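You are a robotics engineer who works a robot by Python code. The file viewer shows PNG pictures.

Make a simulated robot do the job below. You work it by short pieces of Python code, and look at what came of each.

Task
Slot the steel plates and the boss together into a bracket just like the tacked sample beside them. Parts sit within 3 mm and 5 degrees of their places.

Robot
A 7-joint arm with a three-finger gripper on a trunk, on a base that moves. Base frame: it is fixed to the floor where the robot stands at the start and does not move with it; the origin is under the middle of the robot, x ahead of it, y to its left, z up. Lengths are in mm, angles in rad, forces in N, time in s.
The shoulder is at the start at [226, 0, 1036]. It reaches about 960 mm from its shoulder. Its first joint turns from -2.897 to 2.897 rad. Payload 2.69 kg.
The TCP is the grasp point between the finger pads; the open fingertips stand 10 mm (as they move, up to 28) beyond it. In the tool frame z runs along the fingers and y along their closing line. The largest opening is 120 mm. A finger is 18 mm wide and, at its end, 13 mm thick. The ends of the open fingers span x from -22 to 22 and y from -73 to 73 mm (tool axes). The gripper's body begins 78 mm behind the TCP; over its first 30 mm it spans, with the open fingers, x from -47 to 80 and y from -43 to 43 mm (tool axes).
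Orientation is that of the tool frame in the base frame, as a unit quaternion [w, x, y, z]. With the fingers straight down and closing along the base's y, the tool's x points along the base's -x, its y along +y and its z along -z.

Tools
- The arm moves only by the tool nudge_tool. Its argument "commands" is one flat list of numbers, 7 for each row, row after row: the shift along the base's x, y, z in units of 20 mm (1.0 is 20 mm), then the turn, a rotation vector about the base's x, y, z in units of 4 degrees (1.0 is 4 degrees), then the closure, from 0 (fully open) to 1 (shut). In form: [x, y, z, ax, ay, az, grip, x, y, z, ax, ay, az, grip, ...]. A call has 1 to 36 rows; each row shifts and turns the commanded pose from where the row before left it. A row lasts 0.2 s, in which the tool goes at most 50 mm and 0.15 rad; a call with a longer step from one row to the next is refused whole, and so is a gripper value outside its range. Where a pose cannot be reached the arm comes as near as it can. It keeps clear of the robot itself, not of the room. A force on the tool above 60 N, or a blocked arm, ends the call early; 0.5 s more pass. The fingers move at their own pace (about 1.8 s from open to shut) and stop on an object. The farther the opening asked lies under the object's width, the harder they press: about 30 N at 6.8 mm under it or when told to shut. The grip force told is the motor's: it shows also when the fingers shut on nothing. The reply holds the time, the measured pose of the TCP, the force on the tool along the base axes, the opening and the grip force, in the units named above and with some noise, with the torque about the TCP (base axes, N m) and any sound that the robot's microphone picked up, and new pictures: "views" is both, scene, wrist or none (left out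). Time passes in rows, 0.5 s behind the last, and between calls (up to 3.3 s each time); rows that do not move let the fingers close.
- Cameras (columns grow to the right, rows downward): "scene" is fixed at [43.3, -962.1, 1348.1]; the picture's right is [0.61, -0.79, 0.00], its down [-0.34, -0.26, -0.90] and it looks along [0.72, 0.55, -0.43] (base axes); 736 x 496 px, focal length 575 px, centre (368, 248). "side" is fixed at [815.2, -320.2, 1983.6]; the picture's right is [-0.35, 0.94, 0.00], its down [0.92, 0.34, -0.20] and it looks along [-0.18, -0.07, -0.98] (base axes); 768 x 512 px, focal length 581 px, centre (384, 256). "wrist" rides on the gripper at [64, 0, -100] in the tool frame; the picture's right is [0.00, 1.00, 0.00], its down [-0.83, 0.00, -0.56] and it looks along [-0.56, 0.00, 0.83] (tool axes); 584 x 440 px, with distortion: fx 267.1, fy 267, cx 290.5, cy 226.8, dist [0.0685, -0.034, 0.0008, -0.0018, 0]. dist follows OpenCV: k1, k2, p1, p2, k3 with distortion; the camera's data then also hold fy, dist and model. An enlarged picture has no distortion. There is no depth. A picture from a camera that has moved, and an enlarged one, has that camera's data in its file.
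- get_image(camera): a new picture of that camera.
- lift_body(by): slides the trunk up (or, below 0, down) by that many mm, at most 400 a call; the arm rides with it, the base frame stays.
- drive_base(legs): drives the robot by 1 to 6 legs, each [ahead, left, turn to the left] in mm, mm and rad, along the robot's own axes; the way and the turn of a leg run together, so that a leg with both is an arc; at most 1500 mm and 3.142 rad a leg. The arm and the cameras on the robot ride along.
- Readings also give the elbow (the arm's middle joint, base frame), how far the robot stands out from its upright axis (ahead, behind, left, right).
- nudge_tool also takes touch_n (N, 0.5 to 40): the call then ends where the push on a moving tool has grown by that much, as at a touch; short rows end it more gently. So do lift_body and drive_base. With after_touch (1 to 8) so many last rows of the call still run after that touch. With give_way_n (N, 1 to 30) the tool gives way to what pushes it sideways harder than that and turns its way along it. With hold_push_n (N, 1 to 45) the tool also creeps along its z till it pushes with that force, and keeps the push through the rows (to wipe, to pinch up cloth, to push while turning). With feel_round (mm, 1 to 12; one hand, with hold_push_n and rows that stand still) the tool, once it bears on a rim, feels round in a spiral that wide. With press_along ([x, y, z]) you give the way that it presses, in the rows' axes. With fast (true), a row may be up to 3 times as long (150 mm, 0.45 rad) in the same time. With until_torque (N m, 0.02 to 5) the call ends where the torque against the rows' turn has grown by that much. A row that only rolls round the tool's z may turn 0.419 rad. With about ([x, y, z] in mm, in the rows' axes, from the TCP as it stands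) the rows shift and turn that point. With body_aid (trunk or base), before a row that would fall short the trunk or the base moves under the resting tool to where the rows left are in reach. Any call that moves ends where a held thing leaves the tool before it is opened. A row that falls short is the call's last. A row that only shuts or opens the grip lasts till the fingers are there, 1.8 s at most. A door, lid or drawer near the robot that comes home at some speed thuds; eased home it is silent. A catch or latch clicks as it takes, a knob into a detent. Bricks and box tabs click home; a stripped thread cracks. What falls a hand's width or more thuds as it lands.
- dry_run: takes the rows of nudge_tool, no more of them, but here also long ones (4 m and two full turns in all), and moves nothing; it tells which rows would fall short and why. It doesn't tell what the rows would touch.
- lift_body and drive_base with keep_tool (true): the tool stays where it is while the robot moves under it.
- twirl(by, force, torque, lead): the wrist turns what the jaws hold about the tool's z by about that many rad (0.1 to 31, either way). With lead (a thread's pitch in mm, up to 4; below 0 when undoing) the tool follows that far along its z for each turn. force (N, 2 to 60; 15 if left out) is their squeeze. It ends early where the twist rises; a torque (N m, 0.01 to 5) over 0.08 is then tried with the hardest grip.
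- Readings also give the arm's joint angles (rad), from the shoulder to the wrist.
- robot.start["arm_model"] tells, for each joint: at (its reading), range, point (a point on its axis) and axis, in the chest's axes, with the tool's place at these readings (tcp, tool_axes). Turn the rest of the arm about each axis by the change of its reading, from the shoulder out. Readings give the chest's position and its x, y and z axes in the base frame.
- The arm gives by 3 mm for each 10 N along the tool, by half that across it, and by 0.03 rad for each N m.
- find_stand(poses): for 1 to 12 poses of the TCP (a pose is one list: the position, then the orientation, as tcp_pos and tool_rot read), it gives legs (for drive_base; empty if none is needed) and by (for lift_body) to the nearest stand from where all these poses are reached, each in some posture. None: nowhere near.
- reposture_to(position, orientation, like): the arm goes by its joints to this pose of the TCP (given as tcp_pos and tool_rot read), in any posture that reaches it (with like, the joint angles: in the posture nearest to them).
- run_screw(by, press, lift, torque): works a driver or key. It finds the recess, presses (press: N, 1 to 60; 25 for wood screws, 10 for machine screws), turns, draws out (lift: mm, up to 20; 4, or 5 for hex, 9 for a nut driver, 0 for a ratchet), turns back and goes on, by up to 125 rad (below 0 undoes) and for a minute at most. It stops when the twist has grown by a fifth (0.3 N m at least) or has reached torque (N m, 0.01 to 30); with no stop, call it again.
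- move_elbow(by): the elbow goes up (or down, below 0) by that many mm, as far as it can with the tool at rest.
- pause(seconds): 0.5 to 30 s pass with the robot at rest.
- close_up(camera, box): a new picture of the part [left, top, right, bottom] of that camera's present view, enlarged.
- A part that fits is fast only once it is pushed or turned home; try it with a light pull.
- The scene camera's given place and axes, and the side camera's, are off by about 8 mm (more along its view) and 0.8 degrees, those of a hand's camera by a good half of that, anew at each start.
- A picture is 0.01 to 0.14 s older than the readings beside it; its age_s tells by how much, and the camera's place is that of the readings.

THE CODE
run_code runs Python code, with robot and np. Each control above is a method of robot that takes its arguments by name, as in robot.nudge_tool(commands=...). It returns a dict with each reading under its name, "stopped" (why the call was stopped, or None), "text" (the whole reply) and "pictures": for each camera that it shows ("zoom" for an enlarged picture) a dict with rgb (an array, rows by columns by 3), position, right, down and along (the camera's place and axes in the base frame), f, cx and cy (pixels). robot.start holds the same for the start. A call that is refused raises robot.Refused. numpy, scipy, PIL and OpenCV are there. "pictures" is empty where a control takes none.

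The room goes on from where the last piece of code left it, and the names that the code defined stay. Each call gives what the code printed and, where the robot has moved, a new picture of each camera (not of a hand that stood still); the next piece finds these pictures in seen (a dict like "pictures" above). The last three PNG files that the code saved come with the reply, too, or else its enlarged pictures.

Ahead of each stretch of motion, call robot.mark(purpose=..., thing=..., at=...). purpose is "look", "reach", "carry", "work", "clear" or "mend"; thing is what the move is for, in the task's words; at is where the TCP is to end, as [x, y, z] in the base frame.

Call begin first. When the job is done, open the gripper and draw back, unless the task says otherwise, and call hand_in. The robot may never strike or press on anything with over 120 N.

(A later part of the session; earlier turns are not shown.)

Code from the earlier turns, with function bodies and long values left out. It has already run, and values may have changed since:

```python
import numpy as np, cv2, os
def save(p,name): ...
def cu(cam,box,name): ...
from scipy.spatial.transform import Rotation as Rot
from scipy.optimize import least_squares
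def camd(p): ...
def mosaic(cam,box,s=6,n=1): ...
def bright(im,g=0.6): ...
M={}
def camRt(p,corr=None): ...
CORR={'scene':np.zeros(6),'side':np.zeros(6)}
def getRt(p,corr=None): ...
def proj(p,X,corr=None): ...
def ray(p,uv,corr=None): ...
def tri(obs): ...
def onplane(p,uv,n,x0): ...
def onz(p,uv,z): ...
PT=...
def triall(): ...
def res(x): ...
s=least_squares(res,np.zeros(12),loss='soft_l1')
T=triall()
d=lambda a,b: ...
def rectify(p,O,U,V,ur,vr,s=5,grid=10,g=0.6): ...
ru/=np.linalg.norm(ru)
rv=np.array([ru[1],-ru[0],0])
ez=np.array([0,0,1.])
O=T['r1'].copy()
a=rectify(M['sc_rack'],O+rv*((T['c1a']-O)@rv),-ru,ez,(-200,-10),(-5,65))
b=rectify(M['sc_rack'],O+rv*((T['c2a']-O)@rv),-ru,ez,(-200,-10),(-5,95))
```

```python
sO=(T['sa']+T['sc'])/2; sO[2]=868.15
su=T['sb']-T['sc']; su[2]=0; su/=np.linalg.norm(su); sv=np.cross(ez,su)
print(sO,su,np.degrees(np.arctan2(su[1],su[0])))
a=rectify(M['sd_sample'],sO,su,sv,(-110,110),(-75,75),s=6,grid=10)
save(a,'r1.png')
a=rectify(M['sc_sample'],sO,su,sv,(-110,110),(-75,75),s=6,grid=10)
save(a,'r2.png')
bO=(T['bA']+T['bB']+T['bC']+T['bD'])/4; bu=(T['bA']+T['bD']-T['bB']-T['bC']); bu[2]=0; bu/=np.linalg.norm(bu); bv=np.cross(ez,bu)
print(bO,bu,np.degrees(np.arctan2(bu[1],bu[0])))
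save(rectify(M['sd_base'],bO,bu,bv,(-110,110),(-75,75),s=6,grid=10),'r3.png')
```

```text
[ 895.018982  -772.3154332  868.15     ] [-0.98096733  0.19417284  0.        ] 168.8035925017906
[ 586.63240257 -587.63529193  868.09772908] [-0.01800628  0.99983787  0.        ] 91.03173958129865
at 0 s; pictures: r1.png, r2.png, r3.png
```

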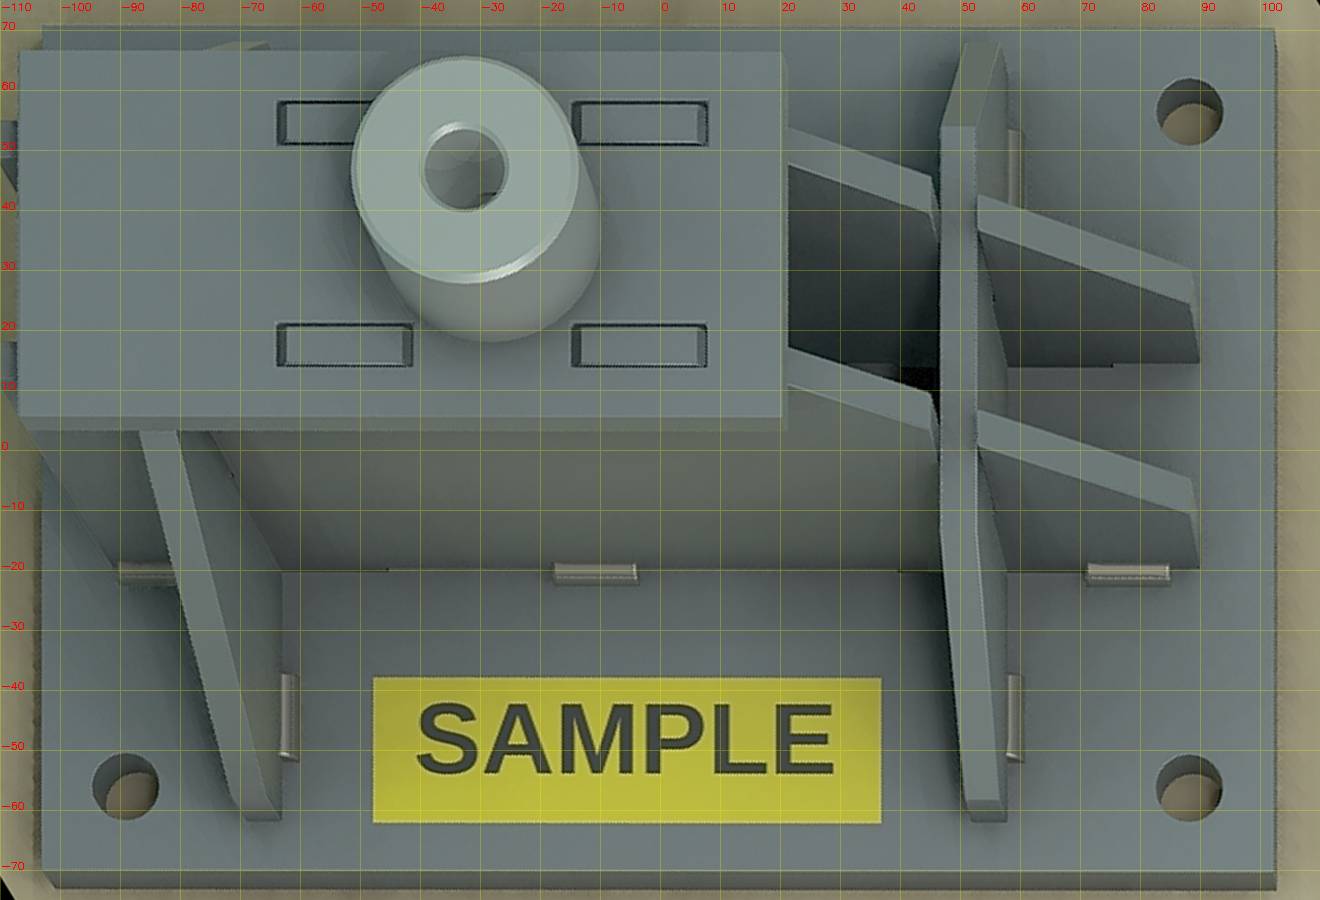

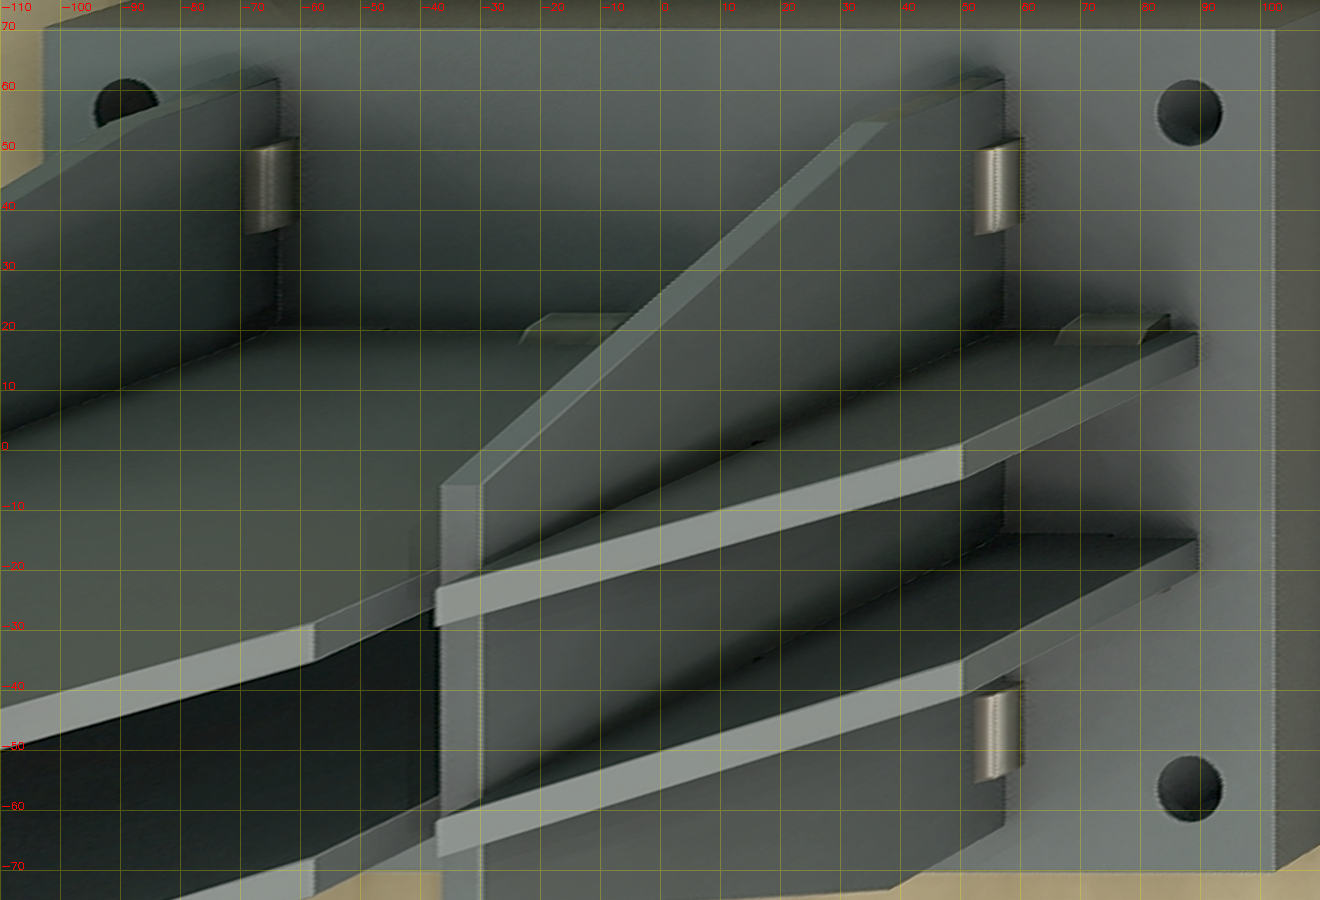

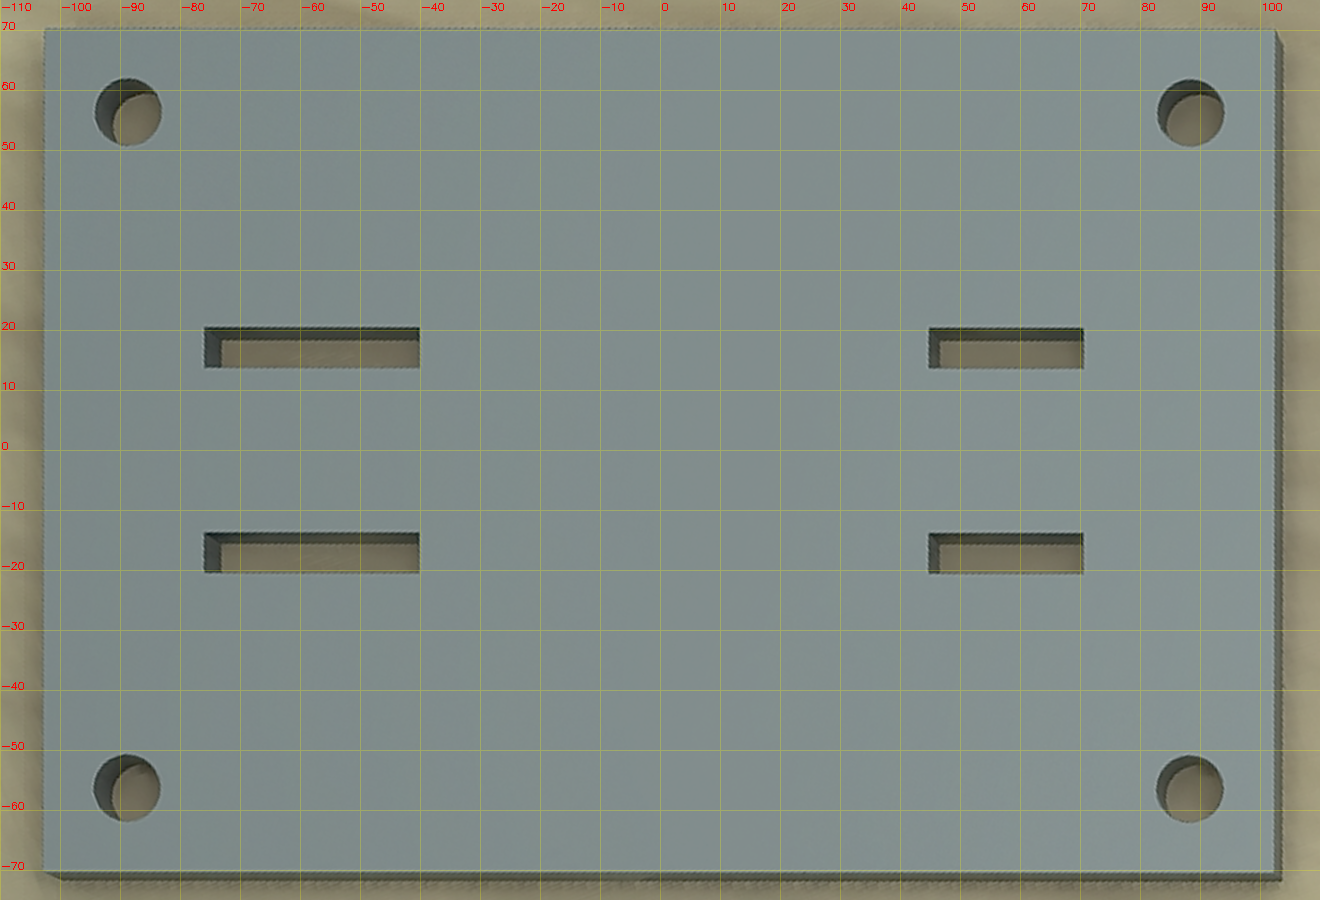

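```python
sd0=dict(robot.start['pictures']['side'],cam='side'); sc0=dict(robot.start['pictures']['scene'],cam='scene')
e1=onz(sd0,(163,44),858); e2=onz(sd0,(647,374),858); print(e1,e2)
def Rphi(phi):
    a=np.radians(phi); x=np.array([np.cos(a),np.sin(a),0]); z=np.array([0,0,-1.]); return np.c_[x,np.cross(z,x),z]
def quat(R):
    q=Rot.from_matrix(R).as_quat(); return [q[3],q[0],q[1],q[2]]
def q2R(q): return Rot.from_quat([q[1],q[2],q[3],q[0]]).as_matrix()
def pose(p,phi): return [float(v) for v in list(p)+quat(Rphi(phi))]
rk=lambda u,v,z: O+u*ru+v*rv+np.array([0,0,z-O[2]])
print(rk(115,85,0),rk(95,205,0),rk(105,25,0),rk(105,145,0))
PS=[pose(rk(115,85,955),-105),pose(rk(95,205,955),75),pose(rk(95,205,1080),75),pose(rk(105,25,925),-105),pose(rk(105,145,955),75),
 pose((603,-578,950),-89),pose((570,-578,1080),-89),pose((587,-642,950),1),pose((587,-522,1060),1),pose((851,-478,890),-103),pose((818,-594,900),-89),pose((818,-594,1030),-89)]
r=robot.find_stand(poses=PS); print(r['text'])
print(robot.start['text'])
```

```text
[  336.1393434  -1005.86622491   858.        ] [646.76935766 148.48801274 858.        ]
[ 749.48985711 -175.26464441    0.        ] [ 860.19809349 -225.69961638    0.        ] [ 688.94920931 -169.36295276    0.        ] [ 804.8439753  -200.48213039    0.        ]
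legs: [[225.0, -225.0, 0.0]]
by: 0.0
time: 0.0
tcp_pos: [531.4, 77.9, 1107.8]
tool_rot: [0.0, 0.0, 1.0, 0.0]
contact_force: [0.2, 0.5, -0.4]
moment: [-0.01, 0.04, 0.0]
width: 120.2
grip_force: 0.0
joint angles: [-1.37, 1.916, 0.862, 2.026, 0.895, 1.984, 2.211]
elbow: [318.1, 318.5, 1178.1]
trunk travel left (down, up): [-613.0, 0.0]
robot x, y, heading: [-1.5, 1.0, 0.005]
stands out: [583.0, 306.0, 390.0, 306.0]
chest position: [126.1, 0.2, 1037.3]
chest axes: [[1.0, 0.0, 0.0], [0.0, 1.0, 0.0], [0.0, 0.0, 1.0]]
at 0 s; pictures: scene, wrist, side
```

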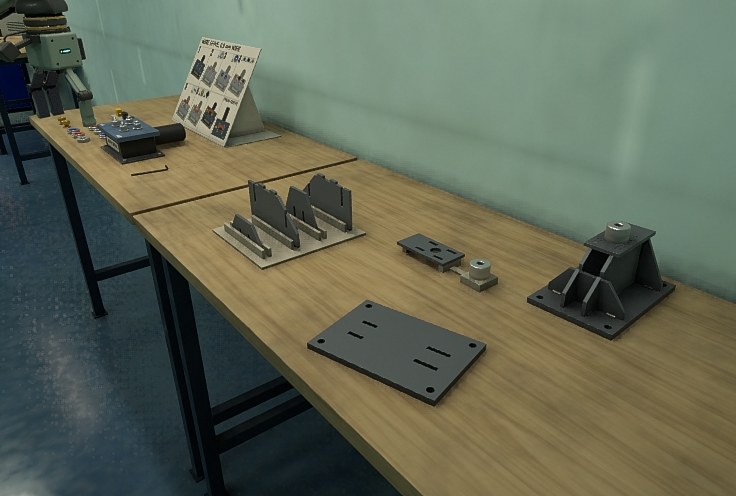

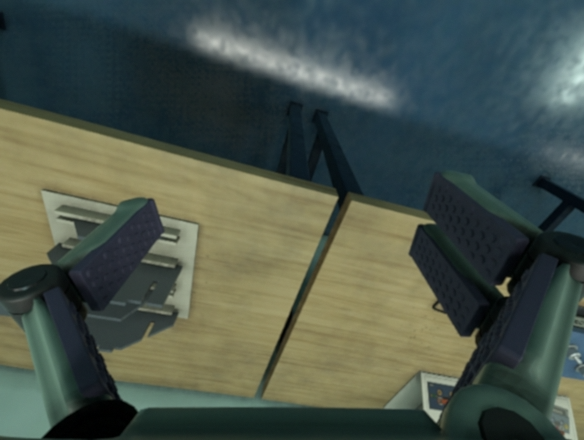

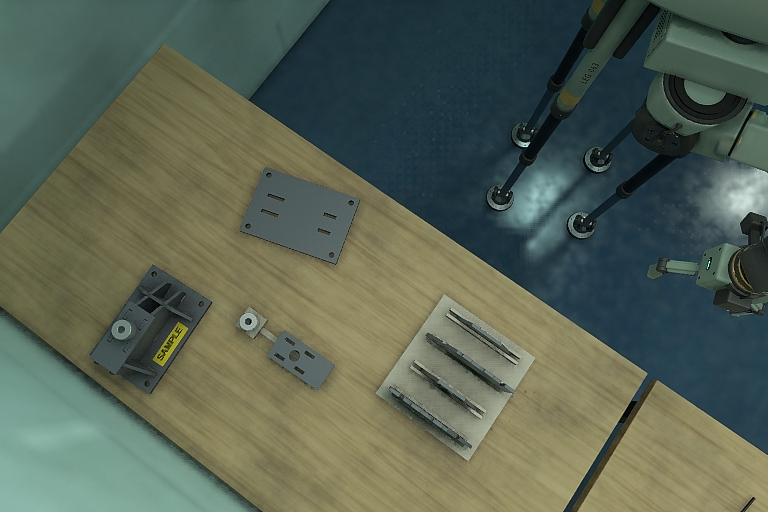

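```python
AM=robot.start['arm_model']; qa=np.array(AM['at']); rng=np.array(AM['range']); JP=np.array(AM['point']); JA=np.array(AM['axis']); JA/=np.linalg.norm(JA,axis=1)[:,None]
tcp0=np.array(AM['tcp']); R0=np.array(AM['tool_axes']).T
def fk(q):
    R=np.eye(3); t=np.zeros(3); pts=[];axs=[]
    for i in range(7):
        pts.append(R@JP[i]+t); axs.append(R@JA[i])
        Ri=Rot.from_rotvec(JA[i]*(q[i]-qa[i])).as_matrix()
        t=t+R@(JP[i]-Ri@JP[i]); R=R@Ri
    return R@tcp0+t,R@R0,np.array(pts),np.array(axs)
mid=rng.mean(1); half=(rng[:,1]-rng[:,0])/2
def ik(p,R,q,stand,it=60,center=0.05):
    x,y,h=stand; Rb=Rot.from_rotvec([0,0,h]).as_matrix(); c=np.array([x,y,1037.0])+Rb@[127,0,0]
    pl=Rb.T@(np.array(p)-c); Rl=Rb.T@R; q=np.array(q,float)
    for i in range(it):
        pp,RR,pts,axs=fk(q)
        e=np.r_[(pl-pp)/300,Rot.from_matrix(Rl@RR.T).as_rotvec()]
        J=np.vstack([np.cross(axs,pp-pts).T/300,axs.T])
        Jp=J.T@np.linalg.inv(J@J.T+1e-4*np.eye(6))
        n=(q-mid)/half; g=-np.sign(n)*np.abs(n)**7/half
        dq=Jp@e+(np.eye(7)-Jp@J)@g*center*(i<it-5)
        m=np.abs(dq).max(); q=np.clip(q+dq*min(1,0.3/max(m,1e-9)),rng[:,0],rng[:,1])
    pp,RR,pts,axs=fk(q)
    return q,np.linalg.norm(pl-pp)+300*np.linalg.norm(Rot.from_matrix(Rl@RR.T).as_rotvec()),c+Rb@pts[3]
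SEQ=[('w1',rk(115,85,960),-105),('w1up',rk(115,85,1060),-105),('p1',(603,-578,958),-89),('mid',(700,-400,1060),-10),('w2',rk(95,205,960),75),('w2up',rk(95,205,1060),75),('mid',(700,-400,1060),-10),('p2',(570,-578,958),-89),
('c1',rk(105,25,930),-105),('c1up',rk(105,25,1040),-105),('pc1',(587,-642,950),1),('c2',rk(105,145,960),75),('pc2',(587,-522,1060),1),('top',(851,-478,895),-103),('ptop',(587,-556,970),-89),('boss',(818,-594,905),-89),('bossup',(818,-594,1020),-89)]
for stand in [(120,-270,0),(150,-300,0),(130,-250,-0.26),(150,-350,0.0),(100,-400,-0.26),(150,-200,-0.5)]:
    print(stand,'edge dist',round((e1[:2]-stand[:2])@rv[:2])); q=qa.copy()
    for n,p,ph in SEQ:
        q,e,el=ik(p,Rphi(ph),q,stand,center=0.3)
        print('  ',n.ljust(6),np.round(q,2),round(e,1),np.round(el),'margin',round(np.min(np.minimum(q-rng[:,0],rng[:,1]-q)),2))
```

```text
[-0.15  1.79  1.54  1.47  1.36  1.62  0.22] 0.0 [ 700. -253. 1115.] margin 0.38
   bossup [-0.1   1.93  1.43  1.32  1.25  1.79  0.28] 0.0 [ 684. -270. 1167.] margin 0.22
(150, -300, 0) edge dist 363
   w1     [-1.43  1.84  1.28  2.09  1.19  1.68  1.11] 0.0 [ 460.   35. 1144.] margin 0.32
   w1up   [-1.4   1.96  1.12  1.92  1.03  1.82  1.15] 0.0 [ 463.   17. 1188.] margin 0.18
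   p1     [-0.28  1.84  1.24  2.2   1.16  1.67 -0.43] 0.0 [ 717. -238. 1144.] margin 0.32
   mid    [-0.88  1.95  1.02  2.08  0.95  1.81 -1.21] 0.0 [ 608.  -67. 1189.] margin 0.19
   w2     [-1.07  1.86  1.4   1.76  1.26  1.68 -2.03] 0.0 [ 571.  -14. 1144.] margin 0.31
   w2up   [-1.04  1.97  1.27  1.6   1.14  1.83 -1.99] 0.0 [ 572.  -35. 1188.] margin 0.17
   mid    [-0.88  1.95  1.02  2.08  0.95  1.81 -1.21] 0.0 [ 608.  -67. 1189.] margin 0.19
   p2     [-0.23  1.84  1.21  2.25  1.14  1.67 -0.54] 0.0 [ 719. -252. 1144.] margin 0.31
   c1     [-1.6   1.81  1.27  2.29  1.2   1.63  1.09] 0.0 [ 402.   48. 1131.] margin 0.28
   c1up   [-1.58  1.93  1.05  2.12  0.98  1.79  1.14] 0.0 [ 404.   31. 1180.] margin 0.22
   pc1    [-0.07  1.84  1.31  2.07  1.21  1.66 -2.07] 0.0 [ 723. -310. 1142.] margin 0.32
   c2     [-1.25  1.85  1.34  1.93  1.22  1.68 -2.05] 0.0 [ 519.   15. 1146.] margin 0.31
   pc2    [-0.43  1.96  0.96  2.16  0.89  1.8  -1.96] 0.0 [ 685. -190. 1191.] margin 0.2
   top    [-0.53  1.77  1.5   1.75  1.36  1.6   0.57] 0.0 [ 698. -151. 1112.] margin 0.39
   ptop   [-0.33  1.85  1.17  2.26  1.1   1.68 -0.46] 0.0 [ 712. -221. 1150.] margin 0.31
   boss   [-0.26  1.79  1.51  1.65  1.35  1.62  0.15] 0.0 [ 726. -245. 1116.] margin 0.38
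   bossup [-0.22  1.93  1.37  1.51  1.22  1.78  0.2 ] 0.0 [ 712. -259. 1169.] margin 0.23
(130, -250, -0.26) edge dist 395
   w1     [-1.63  1.85  1.32  1.99  1.21  1.68  1.16] 0.0 [ 451.   22. 1144.] margin 0.32
   w1up   [-1.61  1.96  1.16  1.83  1.07  1.83  1.2 ] 0.0 [ 454.    3. 1187.] margin 0.18
   p1     [-0.59  1.84  1.26  2.16  1.17  1.67 -0.34] 0.0 [ 686. -229. 1144.] margin 0.32
   mid    [-1.14  1.96  1.07  2.01  0.99  1.82 -1.13] 0.0 [ 581.  -76. 1189.] margin 0.19
   w2     [-1.28  1.86  1.43  1.65  1.27  1.69 -1.97] 0.0 [ 559.  -33. 1143.] margin 0.31
   w2up   [-1.24  1.98  1.32  1.48  1.17  1.84 -1.92] 0.0 [ 560.  -56. 1187.] margin 0.17
   mid    [-1.14  1.96  1.07  2.01  0.99  1.82 -1.13] 0.0 [ 581.  -76. 1189.] margin 0.19
   p2     [-0.56  1.84  1.23  2.22  1.15  1.67 -0.44] 0.0 [ 688. -240. 1144.] margin 0.32
   c1     [-1.8   1.81  1.31  2.2   1.23  1.64  1.13] 0.0 [ 395.   38. 1130.] margin 0.36
   c1up   [-1.78  1.93  1.1   2.04  1.03  1.79  1.17] 0.0 [ 397.   21. 1179.] margin 0.22
   pc1    [-0.38  1.84  1.32  2.04  1.22  1.66 -1.99] 0.0 [ 696. -300. 1142.] margin 0.32
   c2     [-1.46  1.85  1.37  1.83  1.24  1.68 -1.99] 0.0 [ 5.070e+02 -1.000e+00  1.144e+03] margin 0.31
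   pc2    [-0.75  1.96  0.99  2.13  0.92  1.81 -1.86] 0.0 [ 652. -182. 1190.] margin 0.2
   top    [-0.78  1.77  1.52  1.66  1.37  1.61  0.65] 0.0 [ 673. -164. 1111.] margin 0.39
   ptop   [-0.64  1.85  1.19  2.22  1.12  1.68 -0.37] 0.0 [ 679. -211. 1150.] margin 0.31
   boss   [-0.52  1.79  1.52  1.57  1.35  1.62  0.23] 0.0 [ 698. -254. 1116.] margin 0.38
   bossup [-0.48  1.93  1.4   1.43  1.24  1.78  0.28] 0.0 [ 684. -269. 1168.] margin 0.22
(150, -350, 0.0) edge dist 350
   w1     [-1.51  1.85  1.3   2.03  1.2   1.68  1.26] 0.0 [ 432.   -9. 1144.] margin 0.32
   w1up   [-1.48  1.96  1.15  1.86  1.06  1.83  1.3 ] 0.0 [ 438.  -27. 1188.] margin 0.18
   p1     [-0.44  1.84  1.19  2.3   1.12  1.66 -0.39] 0.0 [ 702. -234. 1145.] margin 0.26
   mid    [-1.05  1.95  1.    2.11  0.93  1.81 -1.08] 0.0 [ 566.  -82. 1189.] margin 0.2
   w2     [-1.15  1.86  1.41  1.72  1.26  1.69 -1.92] 0.0 [ 549.  -50. 1144.] margin 0.31
   w2up   [-1.11  1.97  1.29  1.56  1.16  1.84 -1.87] 0.0 [ 552.  -71. 1187.] margin 0.17
   mid    [-1.05  1.95  1.    2.11  0.93  1.81 -1.08] 0.0 [ 566.  -82. 1189.] margin 0.2
   p2     [-0.4   1.83  1.15  2.37  1.09  1.66 -0.5 ] 0.0 [ 706. -247. 1145.] margin 0.2
   c1     [-1.69  1.81  1.3   2.22  1.22  1.63  1.25] 0.0 [ 3.710e+02 -1.000e+00  1.131e+03] margin 0.34
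   c1up   [-1.67  1.93  1.09  2.06  1.02  1.79  1.3 ] 0.0 [ 375.  -17. 1179.] margin 0.22
   pc1    [-0.22  1.84  1.26  2.2   1.17  1.65 -2.06] 0.0 [ 720. -309. 1143.] margin 0.32
   c2     [-1.33  1.85  1.36  1.89  1.23  1.68 -1.92] 0.0 [ 493.  -25. 1144.] margin 0.31
   pc2    [-0.62  1.95  0.89  2.25  0.83  1.8  -1.87] 0.0 [ 658. -183. 1191.] margin 0.21
   top    [-0.66  1.77  1.49  1.81  1.35  1.6   0.64] 0.0 [ 677. -162. 1112.] margin 0.39
   ptop   [-0.5   1.85  1.11  2.36  1.05  1.68 -0.4 ] 0.0 [ 693. -215. 1150.] margin 0.2
   boss   [-0.39  1.79  1.49  1.75  1.34  1.61  0.18] 0.0 [ 715. -248. 1117.] margin 0.38
   bossup [-0.37  1.92  1.33  1.61  1.2   1.78  0.22] 0.0 [ 702. -262. 1169.] margin 0.23
(100, -400, -0.26) edge dist 385
   w1     [-1.71  1.85  1.42  1.66  1.28  1.69  1.58] 0.0 [ 396. -121. 1142.] margin 0.31
   w1up   [-1.67  1.97  1.31  1.49  1.18  1.84  1.64] 0.0 [ 407. -140. 1186.] margin 0.17
   p1     [-1.11  1.84  1.16  2.34  1.1   1.66 -0.01] 0.0 [ 570. -221. 1145.] margin 0.22
   mid    [-1.51  1.96  1.1   1.95  1.02  1.82 -0.69] 0.0 [ 453. -158. 1188.] margin 0.18
   w2     [-1.36  1.85  1.5   1.33  1.31  1.7  -1.57] 0.0 [ 508. -167. 1140.] margin 0.31
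   w2up   [-1.29  1.98  1.43  1.15  1.24  1.85 -1.5 ] 0.0 [ 518. -194. 1184.] margin 0.15
   mid    [-1.51  1.96  1.1   1.95  1.02  1.82 -0.69] 0.0 [ 453. -158. 1188.] margin 0.18
   p2     [-1.12  1.83  1.11  2.42  1.05  1.66 -0.1 ] 0.0 [ 569. -220. 1145.] margin 0.14
   c1     [-1.89  1.81  1.41  1.86  1.29  1.65  1.57] 0.0 [ 334. -109. 1128.] margin 0.35
   c1up   [-1.86  1.94  1.26  1.71  1.15  1.81  1.61] 0.0 [ 344. -126. 1177.] margin 0.2
   pc1    [-0.88  1.83  1.21  2.31  1.14  1.65 -1.77] 0.0 [ 619. -284. 1142.] margin 0.26
   c2     [-1.54  1.85  1.46  1.51  1.29  1.69 -1.58] 0.0 [ 453. -139. 1141.] margin 0.31
   pc2    [-1.32  1.95  0.89  2.24  0.84  1.8  -1.42] 0.0 [ 503. -187. 1190.] margin 0.2
   top    [-1.06  1.77  1.52  1.65  1.37  1.61  0.94] 0.0 [ 589. -229. 1111.] margin 0.39
   ptop   [-1.2   1.85  1.1   2.39  1.04  1.67  0.01] 0.0 [ 547. -201. 1150.] margin 0.18
   boss   [-0.87  1.79  1.5   1.71  1.35  1.61  0.44] 0.0 [ 628. -287. 1117.] margin 0.38
   bossup [-0.84  1.92  1.35  1.56  1.21  1.78  0.49] 0.0 [ 619. -305. 1169.] margin 0.23
(150, -200, -0.5) edge dist 389
   w1     [-1.87  1.84  1.31  1.99  1.22  1.68  1.16] 0.0 [ 451.   22. 1143.] margin 0.32
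   w1up   [-1.84  1.96  1.16  1.83  1.07  1.83  1.2 ] 0.0 [ 454.    3. 1187.] margin 0.18
   p1     [-0.83  1.84  1.26  2.16  1.17  1.67 -0.34] 0.0 [ 686. -229. 1144.] margin 0.32
   mid    [-1.38  1.96  1.07  2.01  0.99  1.82 -1.13] 0.0 [ 581.  -76. 1188.] margin 0.19
   w2     [-1.52  1.86  1.43  1.65  1.27  1.69 -1.97] 0.0 [ 558.  -33. 1143.] margin 0.31
   w2up   [-1.48  1.98  1.32  1.48  1.17  1.84 -1.92] 0.0 [ 560.  -56. 1187.] margin 0.17
   mid    [-1.38  1.96  1.07  2.01  0.99  1.82 -1.13] 0.0 [ 581.  -76. 1188.] margin 0.19
   p2     [-0.8   1.84  1.23  2.23  1.15  1.67 -0.44] 0.0 [ 688. -240. 1144.] margin 0.32
   c1     [-2.04  1.8   1.31  2.2   1.23  1.64  1.13] 0.0 [ 395.   38. 1129.] margin 0.36
   c1up   [-2.02  1.93  1.1   2.04  1.03  1.8   1.17] 0.0 [ 398.   21. 1177.] margin 0.21
   pc1    [-0.62  1.84  1.32  2.05  1.22  1.66 -1.99] 0.0 [ 695. -300. 1142.] margin 0.32
   c2     [-1.7   1.85  1.37  1.83  1.24  1.68 -1.99] 0.0 [ 507.   -2. 1144.] margin 0.31
   pc2    [-0.99  1.96  0.99  2.13  0.92  1.81 -1.86] 0.0 [ 651. -182. 1190.] margin 0.2
   top    [-1.02  1.77  1.52  1.66  1.37  1.61  0.65] 0.0 [ 672. -164. 1111.] margin 0.39
   ptop   [-0.89  1.85  1.19  2.22  1.12  1.68 -0.37] 0.0 [ 679. -211. 1150.] margin 0.31
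   boss   [-0.76  1.79  1.52  1.57  1.35  1.62  0.23] 0.0 [ 698. -254. 1116.] margin 0.38
   bossup [-0.72  1.93  1.4   1.43  1.24  1.78  0.28] 0.0 [ 684. -270. 1168.] margin 0.22
at 0 s; pictures: none, as the robot has not moved
```

```python
from scipy.ndimage import map_coordinates, gaussian_filter, distance_transform_edt
def rect(a0,a1,b0,b1): return [(a0,b0),(a1,b0),(a1,b1),(a0,b1)]
def circ(a,b,r,n=32): return [(a+r*np.cos(t),b+r*np.sin(t)) for t in np.arange(n)*2*np.pi/n]
class Prism:
    # plane 'xy': (a,b,c)=(x,y,z); plane 'xz': (a,b,c)=(x,z,y)
    def __init__(s,polys,c0,c1,plane='xy',raster=True):
        s.polys=[np.array(p,float) for p in polys]; s.c0=c0; s.c1=c1; s.perm=[0,1,2] if plane=='xy' else [0,2,1]
        E=[]
        for P in s.polys:
            n=len(P)
            for i in range(n):
                a,b=P[i],P[(i+1)%n]
                E+= [[(*a,c0),(*b,c0)],[(*a,c1),(*b,c1)]]
                if n<30 or len(s.polys)==1 and n!=32: E.append([(*a,c0),(*a,c1)])
        s.E=np.array(E)[:,:,s.perm]
        if raster:
            s.lo=s.polys[0].min(0)-1; s.hi=s.polys[0].max(0)+1; k=10
            im=np.zeros((int((s.hi[1]-s.lo[1])*k)+1,int((s.hi[0]-s.lo[0])*k)+1),np.uint8)
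            for i,P in enumerate(s.polys): cv2.fillPoly(im,[np.round((P-s.lo)*k).astype(np.int32)],0 if i else 1)
            s.ras=cv2.erode(im,np.ones((3,3),np.uint8))
    def hit(s,P,C):
        P=P[:,s.perm]; C=C[s.perm]; D=C-P; L=np.linalg.norm(D,axis=1); D=D/L[:,None]
        lo=np.r_[s.lo,s.c0+0.08]; hi=np.r_[s.hi,s.c1-0.08]
        with np.errstate(all='ignore'):
            t1=(lo-P)/D; t2=(hi-P)/D
        tn=np.maximum(np.minimum(t1,t2).max(1),0.05); tf=np.minimum(np.maximum(t1,t2).min(1),L)
        ok=tf>tn; out=np.zeros(len(P),bool)
        if ok.any():
            t=tn[ok,None]+(tf-tn)[ok,None]*np.linspace(0,1,160)**1.5
            Q=P[ok,None,:2]+t[...,None]*D[ok,None,:2]; ij=np.round((Q-s.lo)*10).astype(int)
            out[ok]=s.ras[np.clip(ij[...,1],0,s.ras.shape[0]-1),np.clip(ij[...,0],0,s.ras.shape[1]-1)].any(1)
        return out
def Rz(d): return Rot.from_rotvec([0,0,np.radians(d)]).as_matrix()
def H(R,t):
    A=np.eye(4); A[:3,:3]=R; A[:3,3]=t; return A
def ap(A,X): return np.asarray(X)@A[:3,:3].T+A[:3,3]
inv=np.linalg.inv
def dH(x): return H(Rot.from_rotvec(np.radians(x[3:6])).as_matrix(),x[:3])
def Hs(A):
    y,p,r=Rot.from_matrix(A[:3,:3]).as_euler('ZYX',degrees=True); return 'xyz %.2f %.2f %.2f yaw %.2f pitch %.2f roll %.2f'%(*A[:3,3],y,p,r)
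# all in the bracket frame: x toward the nose, z=0 on the base plate's top
SH={
'base':dict(L=102.4,W=70.15,t=10,g=17.05,w=3.35,a0=40.2,a1=76.0,b0=-70.5,b1=-44.8,hx=88.55,hy=56.4,hr=5.55),
'web':dict(L=90,H=80,t=3,s1=-65.4,s2=54.9,sw=3.45,d1=40,d2=25,k=29.5,nh=25,p0=-45,p1=-25,p2=0,p3=20,th=6,a0=40.7,a1=75.5,b0=-70,b1=-45.3,tb=9.7),
'c1':dict(W=62,w=32,H=50,h=12,t=3,g=17.05,sw=3.45,d=25.3),
'c2':dict(W=62,w=28,H=80,h=12,t=3,g=17.05,sw=3.45,d=40.5),
'top':dict(x0=-85.5,x1=31.3,W=28.05,t=6,g=17.05,w=3.35,p0=-45.4,p1=-24.6,p2=-0.4,p3=20.4,hx=-12.5,hr=10.1),
'boss':dict(r=17.3,h=23.5,ri=5.5),
'rack':dict(L=105.2,W=115.2,t=5,l=76,h=18,g=4,th=6),
}
def build(kind,d,raster=True):
    g=type('o',(),d); P=lambda *a,**k:Prism(*a,raster=raster,**k)
    if kind=='base':
        pl=[rect(-g.L,g.L,-g.W,g.W)]+[rect(a,b,s*g.g-g.w,s*g.g+g.w) for s in(1,-1) for a,b in((g.a0,g.a1),(g.b0,g.b1))]+[circ(a*g.hx,b*g.hy,g.hr) for a in(1,-1) for b in(1,-1)]
        return [P(pl,-g.t,0)]
    if kind=='web':
        sl=lambda x:g.H+(x-g.k)*(g.nh-g.H)/(g.L-g.k)
        pl=[(-g.L,0),(g.b0,0),(g.b0,-g.tb),(g.b1,-g.tb),(g.b1,0),(g.a0,0),(g.a0,-g.tb),(g.a1,-g.tb),(g.a1,0),(g.L,0),(g.L,g.nh),(g.s2+g.sw,sl(g.s2+g.sw)),(g.s2+g.sw,g.d2),(g.s2-g.sw,g.d2),(g.s2-g.sw,sl(g.s2-g.sw)),(g.k,g.H),
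            (g.p3,g.H),(g.p3,g.H+g.th),(g.p2,g.H+g.th),(g.p2,g.H),(g.p1,g.H),(g.p1,g.H+g.th),(g.p0,g.H+g.th),(g.p0,g.H),(g.s1+g.sw,g.H),(g.s1+g.sw,g.d1),(g.s1-g.sw,g.d1),(g.s1-g.sw,g.H),(-g.L,g.H)]
        return [P([pl],-g.t,g.t,plane='xz')]
    if kind in('c1','c2'):
        pl=[(-g.W,0),(-g.g-g.sw,0),(-g.g-g.sw,g.d),(-g.g+g.sw,g.d),(-g.g+g.sw,0),(g.g-g.sw,0),(g.g-g.sw,g.d),(g.g+g.sw,g.d),(g.g+g.sw,0),(g.W,0),(g.W,g.h),(g.w,g.H),(-g.w,g.H),(-g.W,g.h)]
        return [P([pl],-g.t,g.t,plane='xz')]
    if kind=='top':
        pl=[rect(g.x0,g.x1,-g.W,g.W)]+[rect(a,b,s*g.g-g.w,s*g.g+g.w) for s in(1,-1) for a,b in((g.p0,g.p1),(g.p2,g.p3))]+[circ(g.hx,0,g.hr)]
        return [P(pl,0,g.t)]
    if kind=='boss': return [P([circ(0,0,g.r),circ(0,0,g.ri)],0,g.h)]
    if kind=='rack':
        return [P([rect(-g.L,g.L,-g.W,g.W)],-g.t,0)]+[P([rect(-g.l,g.l,v+min(s*g.g,s*(g.g+g.th)),v+max(s*g.g,s*(g.g+g.th)))],0,g.h) for v in(-90.2,-30.07,30.07,90.2) for s in(1,-1)]
MOD={k:build(k,v) for k,v in SH.items()}
aR=np.degrees(np.arctan2(ru[1],ru[0]))
OBJ={'base':['base',H(Rz(91.03-180),bO)],
 'rack':['rack',H(Rz(aR),rk(105.2,115.2,863.05))],
 'w1':['web',H(Rz(aR-180),rk(105,85.2,873.1))],
 'w2':['web',H(Rz(aR),rk(104.2,205.3,873.3))],
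 'c1':['c1',H(Rz(aR),rk(105,24.8,863.1))],
 'c2':['c2',H(Rz(aR),rk(105,145.2,863.1))],
}
tx=(T['t3']+T['t4']-T['t1']-T['t2']); tx[2]=0; tx/=np.linalg.norm(tx); tc=(T['t1']+T['t2']+T['t3']+T['t4'])/4
OBJ['top']=['top',H(Rz(np.degrees(np.arctan2(tx[1],tx[0]))),tc+tx*27.1-[0,0,6])]
OBJ['boss']=['boss',H(np.eye(3),T['boss']-[0,0,24.5])]
OCC={}   # extra occluders: name -> (prisms, pose)
def samples(name,p,step=2.0,margin=True):
    kind,A=OBJ[name]; E=np.concatenate([m.E for m in MOD[kind]]); L=np.linalg.norm(E[:,1]-E[:,0],axis=1)
    ei=[];tt=[]
    for i,l in enumerate(L):
        n=max(1,int(round(l/step))); t=(np.arange(n)+0.5)/n
        if l>4.5: t=(0.9+t*(l-1.8))/l
        ei+= [i]*n; tt+=list(t)
    ei=np.array(ei);tt=np.array(tt); Xl=E[ei,0]+tt[:,None]*(E[ei,1]-E[ei,0]); X=ap(A,Xl)
    R,c=getRt(p); uv=proj(p,X); h,w=p['rgb'].shape[:2]
    ok=((X-c)@R[2]>20)&(uv[:,0]>10)&(uv[:,0]<w-10)&(uv[:,1]>10)&(uv[:,1]<h-10)
    for ms,B in [(MOD[k],B) for k,B in OBJ.values()]+list(OCC.values()):
        Bi=inv(B)
        for m in ms:
            if ok.any(): ok[ok]&=~m.hit(ap(Bi,X[ok]),ap(Bi,c))
    return ei[ok],tt[ok],Xl[ok],((E[ei,1]-E[ei,0])/L[ei,None])[ok]
def prep(p):
    if 'g' not in p: p['g']=[gaussian_filter(255*(p['rgb'][...,i]/255.)**0.6,0.8).astype(np.float32) for i in range(3)]
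    return p['g']
def match(name,p,r,step=2.0,thr=2.0):
    ei,tt,Xl,Dl=samples(name,p,step); A=OBJ[name][1]
    if len(ei)==0: return None
    uv=proj(p,ap(A,Xl)); tg=proj(p,ap(A,Xl+Dl*0.5))-uv; ln=np.linalg.norm(tg,axis=1); tg/=ln[:,None]; nn=np.c_[-tg[:,1],tg[:,0]]
    o=np.arange(-r-1,r+1.01,0.5); a=np.array([-2,-1,0,1,2.])
    Q=uv[:,None,None]+o[None,:,None,None]*nn[:,None,None]+a[None,None,:,None]*tg[:,None,None]-0.5
    pr=np.stack([map_coordinates(g,[Q[...,1],Q[...,0]],order=1,mode='nearest').mean(2) for g in prep(p)],-1)
    G=np.linalg.norm(pr[:,2:]-pr[:,:-2],axis=2)/np.sqrt(3); oo=o[1:-1]
    pk=np.zeros_like(G); pk[:,1:-1]=G[:,1:-1]*((G[:,1:-1]>=G[:,:-2])&(G[:,1:-1]>G[:,2:]))
    j=np.clip((np.sqrt(pk)*np.exp(-0.5*(oo/(0.8*r))**2)).argmax(1),1,len(oo)-2); I=np.arange(len(j))
    g0,g1,g2=G[I,j-1],G[I,j],G[I,j+1]; off=oo[j]+0.5*np.clip(0.5*(g0-g2)/np.minimum(g0-2*g1+g2,-1e-6),-1,1)
    ok=(pk[I,j]>thr)&(ln>0.15*np.median(ln))
    return dict(name=name,p=p,ei=ei[ok],tt=tt[ok],Xl=Xl[ok],n=nn[ok],uv=(uv+off[:,None]*nn)[ok],w=np.minimum(g1[ok]/8,1)**0.5,off=off[ok])
def overlay(p,names,scale=1,box=None,g=0.6,step=1.5):
    im=bright(p['rgb'],g); l,t=0,0
    if box is not None: l,t,r,b=box; im=im[t:b,l:r]
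    im=cv2.resize(im,None,fx=scale,fy=scale,interpolation=cv2.INTER_CUBIC) if scale!=1 else im.copy()
    for i,nm in enumerate(names):
        _,_,Xl,_=samples(nm,p,step)
        if len(Xl):
            for u,v in (proj(p,ap(OBJ[nm][1],Xl))-[l,t])*scale-0.5: cv2.circle(im,(int(round(u*16)),int(round(v*16))),12,[(255,0,0),(0,255,255),(255,255,0),(255,0,255)][i%4],-1,cv2.LINE_AA,4)
    return im
save(overlay(M['sc_rack'],['rack','w1','w2','c1','c2']),'r1.png')
save(overlay(M['sd_rack'],['rack','w1','w2','c1','c2']),'r2.png')
save(overlay(M['sd_top'],['top','boss'],1.5),'r3.png')
```

```text
at 0 s; pictures: r1.png, r2.png, r3.png
```

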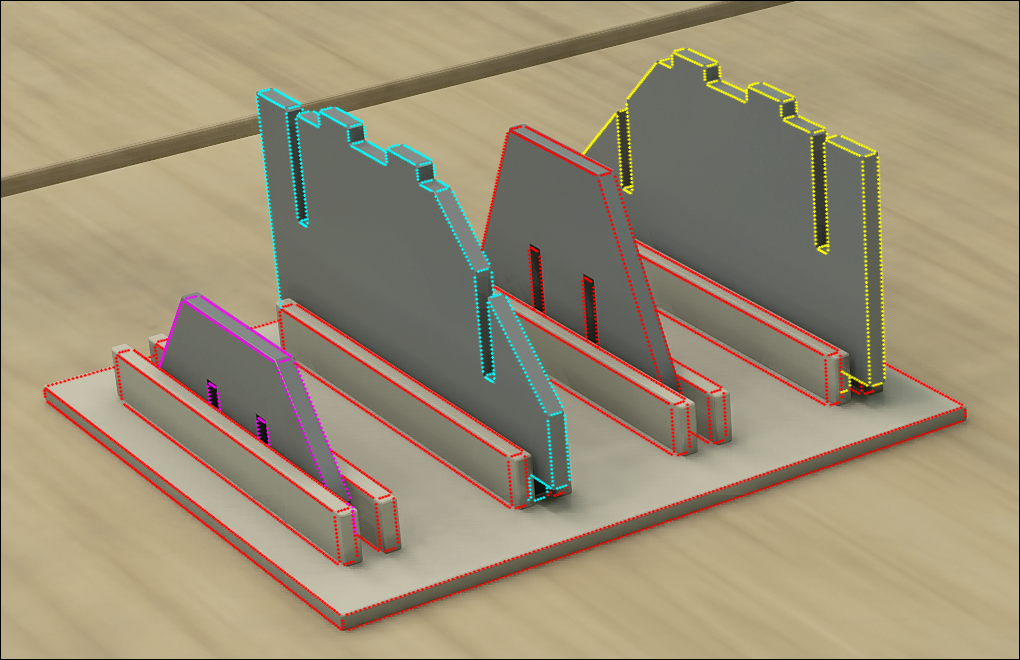

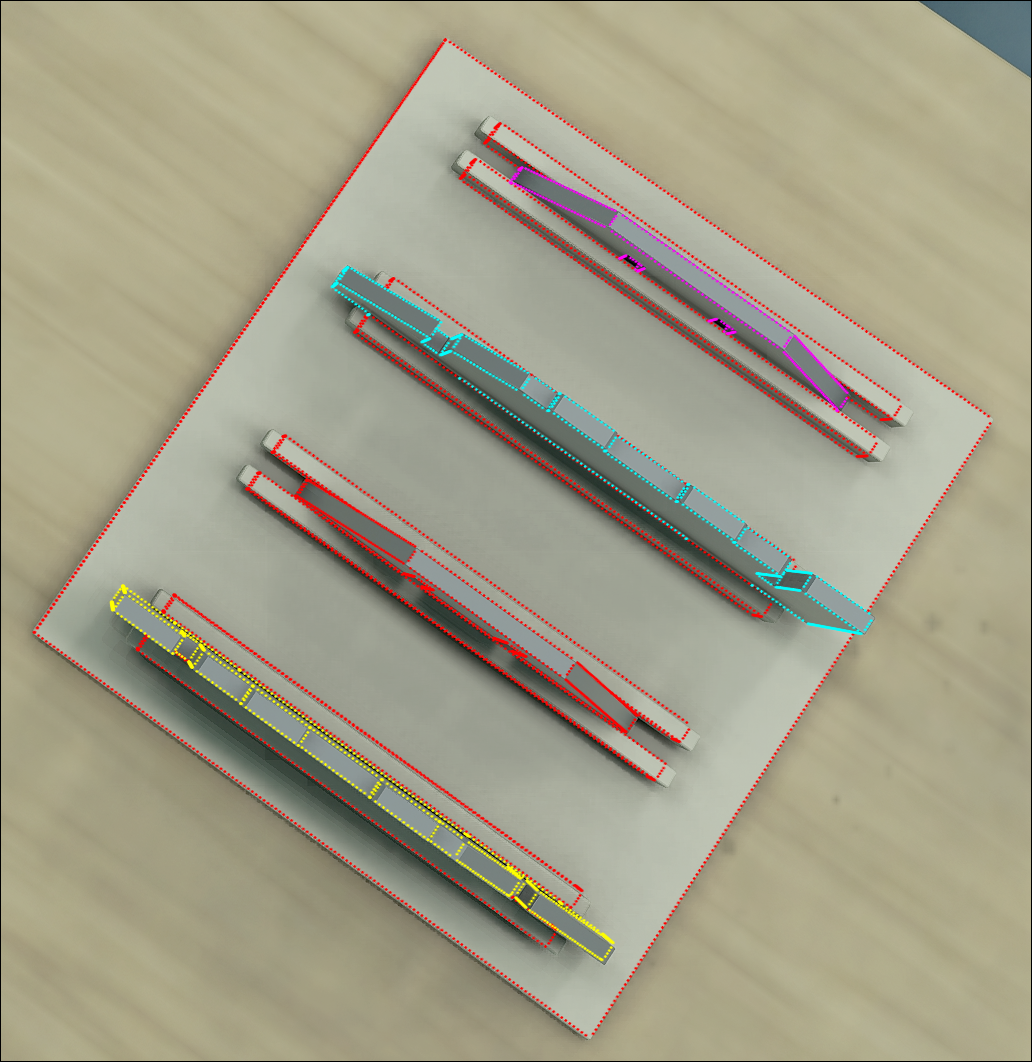

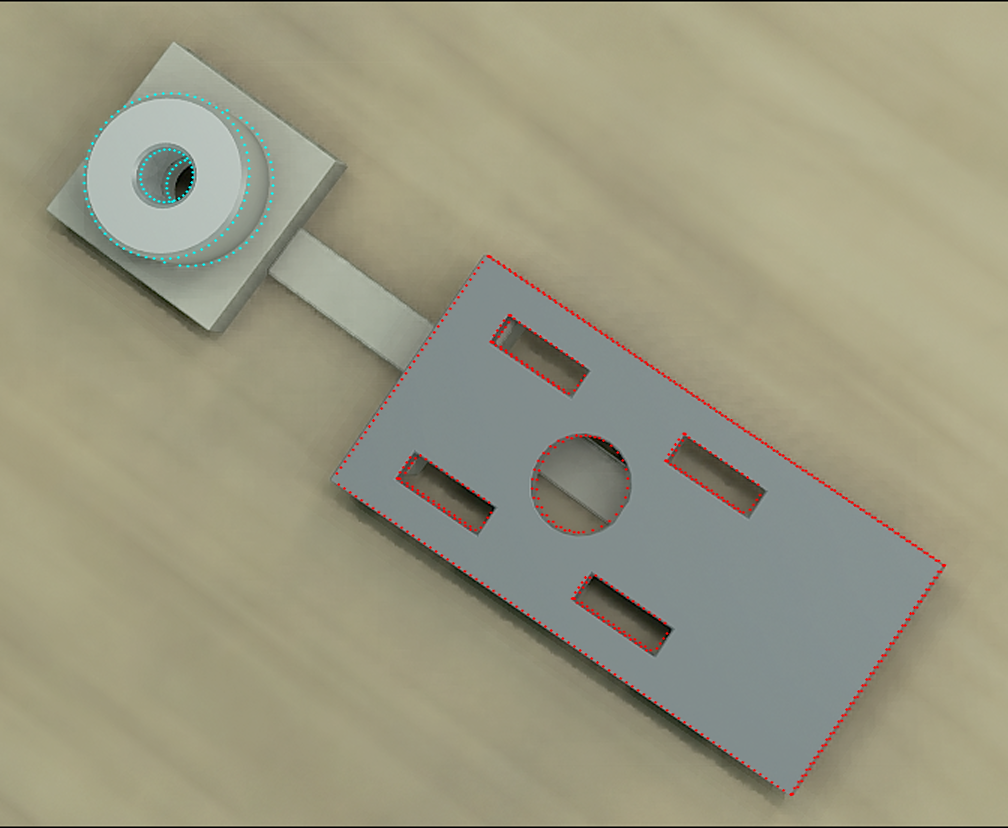

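```python
SH['rack'].update(l=80.2,h=18.3,g=3.8,th=6.3); SH['boss'].update(r=17.0,h=23,ri=6)
MOD={k:build(k,v) for k,v in SH.items()}
SA=H(Rz(168.80),sO+su*(-0.3))
OBJ.update({'Sb':['base',SA],'Sw1':['web',SA@H(np.eye(3),[0,17.05,0])],'Sw2':['web',SA@H(np.eye(3),[0,-17.05,0])],
 'Sc1':['c1',SA@H(Rz(90),[54.9,0,0])],'Sc2':['c2',SA@H(Rz(90),[-65.4,0,0])],'St':['top',SA@H(np.eye(3),[0,0,80.3])],'Sboss':['boss',SA@H(np.eye(3),[-12.5,0,86.3])]})
DOF={'full':[0,1,2,3,4,5],'flat':[0,1,2,5],'xyz':[0,1,2],'xyy':[0,1,5],'xy':[0,1]}
def fit(pairs,poses={},shapes={},cams=[],rs=(5,3,2),step=2.0,verbose=True,sig=(3,2),thr=2.0,free=[]):
    # pairs: (object, view); poses: name->dof; cams: names of fixed cameras; free: lists of views that share one free 6-dof offset
    for r in rs:
        ms=[m for m in (match(n,p,r,step,thr) for n,p in pairs) if m is not None and len(m['ei'])]
        A0={n:OBJ[n][1].copy() for n in poses}; S0={k:dict(SH[k]) for k in shapes}; C0={c:CORR[c].copy() for c in cams}
        F0=[[getRt(p) for p in grp] for grp in free]
        N=sum(len(DOF[d]) for d in poses.values())+sum(map(len,shapes.values()))+6*len(cams)+6*len(free)
        def setx(x):
            i=0; pr=[]; EE={}
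            for n,d in poses.items():
                v=np.zeros(6); k=len(DOF[d]); v[DOF[d]]=x[i:i+k]; i+=k; OBJ[n][1]=A0[n]@dH(v); pr+=list(v[:3]/sig[0])+list(v[3:]/sig[1])
            for k,ps in shapes.items():
                for a in ps: SH[k][a]=S0[k][a]+x[i]; pr.append(x[i]/1.0); i+=1
                EE[k]=np.concatenate([m.E for m in build(k,SH[k],False)])
            for c in cams:
                CORR[c]=C0[c]+x[i:i+6]*[1,1,1,.001,.001,.001]; pr+=list(CORR[c][:3]/6*3)+list(CORR[c][3:]/.009*3); i+=6
            for grp,f0 in zip(free,F0):
                for p,(R,c) in zip(grp,f0): p['Rt']=(R@Rot.from_rotvec(np.radians(x[i+3:i+6])).as_matrix().T,c+x[i:i+3])
                pr+=list(x[i:i+3]/10)+list(x[i+3:i+6]/2); i+=6
            return pr,EE
        def f(x,split=False):
            pr,EE=setx(x); out=[]
            for m in ms:
                k,A=OBJ[m['name']]
                Xl=m['Xl'] if k not in EE else EE[k][m['ei'],0]+m['tt'][:,None]*(EE[k][m['ei'],1]-EE[k][m['ei'],0])
                out.append(((proj(m['p'],ap(A,Xl))-m['uv'])*m['n']).sum(1)*m['w']/m['p'].get('sg',0.5))
            return out if split else np.concatenate(out+[pr])
        s=least_squares(f,np.zeros(N),loss='cauchy',f_scale=1.5,diff_step=None,max_nfev=25); o=f(s.x,True)
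        for k in shapes: MOD[k]=build(k,SH[k])
    if verbose:
        print(' '.join('%s/%s:%d,%.2f'%(m['name'],m['p'].get('cam'),len(e),np.median(np.abs(e))*m['p'].get('sg',0.5)) for m,e in zip(ms,o)))
        for n in poses: print(n,Hs(OBJ[n][1]))
        for k in shapes: print(k,{a:round(float(SH[k][a]),2) for a in shapes[k]})
        for c in cams: print(c,np.round(CORR[c]*[1,1,1,1e3,1e3,1e3],2))
    return s
grp={'base':['base'],'rack':['rack','w1','w2','c1','c2'],'top':['top','boss'],'sample':['Sb','Sw1','Sw2','Sc1','Sc2','St','Sboss']}
pairs0=[(n,M[c+g]) for g,ns in grp.items() for n in ns for c in('sc_','sd_')]
po={n:'flat' for ns in grp.values() for n in ns}; po.update(boss='xyz',Sboss='xyz',w1='full',w2='full',c1='full',c2='full')
shp={'base':['L','W','t','g','w','a0','a1','b0','b1','hx','hy','hr'],'web':['L','H','t','s1','s2','sw','d1','d2','k','nh','p0','p1','p2','p3','th'],'c1':['W','w','H','t','g','sw','d'],'c2':['W','w','H','t','g','sw','d'],'top':['x0','W','t','g','w','p0','p1','p2','p3','hx','hr'],'rack':['L','W','t','l','h','g','th'],'boss':['r','ri','h']}
import time; t0=time.time()
fit(pairs0,po,shp,cams=['scene','side'],rs=(4,2),step=3); print(time.time()-t0)
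save(overlay(M['sc_sample'],grp['sample']),'r1.png')
```

```text
base/scene:590,0.11 base/side:694,0.15 rack/scene:993,0.25 rack/side:1327,0.24 w1/scene:252,0.23 w1/side:281,0.20 w2/scene:236,0.28 w2/side:253,0.41 c1/scene:107,0.14 c1/side:143,0.25 c2/scene:136,0.14 c2/side:249,0.21 top/scene:302,0.24 top/side:341,0.29 boss/scene:78,0.49 boss/side:85,0.16 Sb/scene:359,0.16 Sb/side:487,0.08 Sw1/scene:149,0.19 Sw1/side:138,0.18 Sw2/scene:104,0.20 Sw2/side:195,0.19 Sc1/scene:132,0.35 Sc1/side:162,0.11 Sc2/scene:86,0.25 Sc2/side:109,0.10 St/scene:218,0.22 St/side:238,0.12 Sboss/scene:62,0.37 Sboss/side:86,0.23
base xyz 587.88 -587.78 867.84 yaw -88.96 pitch 0.00 roll 0.00
rack xyz 776.01 -194.57 863.11 yaw 74.94 pitch 0.00 roll 0.00
w1 xyz 747.01 -186.91 873.14 yaw -105.10 pitch 0.01 roll 0.11
w2 xyz 862.29 -218.19 873.01 yaw 74.89 pitch 0.09 roll 0.50
c1 xyz 689.06 -171.22 864.15 yaw 74.88 pitch 0.09 roll -0.25
c2 xyz 805.06 -202.45 863.84 yaw 74.89 pitch -0.06 roll -0.15
top xyz 844.96 -504.61 871.99 yaw -103.05 pitch 0.00 roll 0.00
boss xyz 818.70 -594.10 872.12 yaw 0.00 pitch 0.00 roll 0.00
Sb xyz 895.08 -771.02 867.74 yaw 168.82 pitch 0.00 roll 0.00
Sw1 xyz 891.83 -787.72 868.10 yaw 168.82 pitch 0.00 roll 0.00
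Sw2 xyz 898.42 -754.36 868.07 yaw 168.81 pitch 0.00 roll 0.00
Sc1 xyz 841.05 -760.41 868.15 yaw -101.20 pitch 0.00 roll 0.00
Sc2 xyz 958.97 -783.61 868.18 yaw -101.12 pitch 0.00 roll 0.00
St xyz 894.54 -770.93 948.30 yaw 168.82 pitch 0.00 roll 0.00
Sboss xyz 907.43 -773.49 954.40 yaw 168.80 pitch 0.00 roll 0.00
base {'L': 102.08, 'W': 70.05, 't': 9.76, 'g': 17.03, 'w': 3.35, 'a0': 39.69, 'a1': 75.46, 'b0': -70.39, 'b1': -44.7, 'hx': 88.11, 'hy': 56.07, 'hr': 5.52}
web {'L': 90.0, 'H': 79.7, 't': 2.91, 's1': -65.14, 's2': 55.02, 'sw': 3.35, 'd1': 40.15, 'd2': 25.37, 'k': 30.15, 'nh': 24.79, 'p0': -45.04, 'p1': -24.99, 'p2': -0.02, 'p3': 20.04, 'th': 5.98}
c1 {'W': 61.94, 'w': 31.9, 'H': 49.68, 't': 2.95, 'g': 17.06, 'sw': 3.46, 'd': 25.24}
c2 {'W': 61.96, 'w': 27.81, 'H': 79.63, 't': 2.92, 'g': 17.1, 'sw': 3.48, 'd': 40.63}
top {'x0': -85.38, 'W': 27.97, 't': 5.69, 'g': 16.99, 'w': 3.48, 'p0': -46.06, 'p1': -25.15, 'p2': -0.96, 'p3': 19.92, 'hx': -13.06, 'hr': 10.42}
rack {'L': 104.95, 'W': 114.99, 't': 4.95, 'l': 79.61, 'h': 18.26, 'g': 3.75, 'th': 5.72}
boss {'r': 17.07, 'ri': 5.99, 'h': 23.0}
scene [ 7.6   2.11 -9.92  6.54 18.38  0.85]
side [-0.84 -2.27  0.2  -1.16 -3.57  0.01]
40.838127851486206
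at 0 s; pictures: r1.png
```

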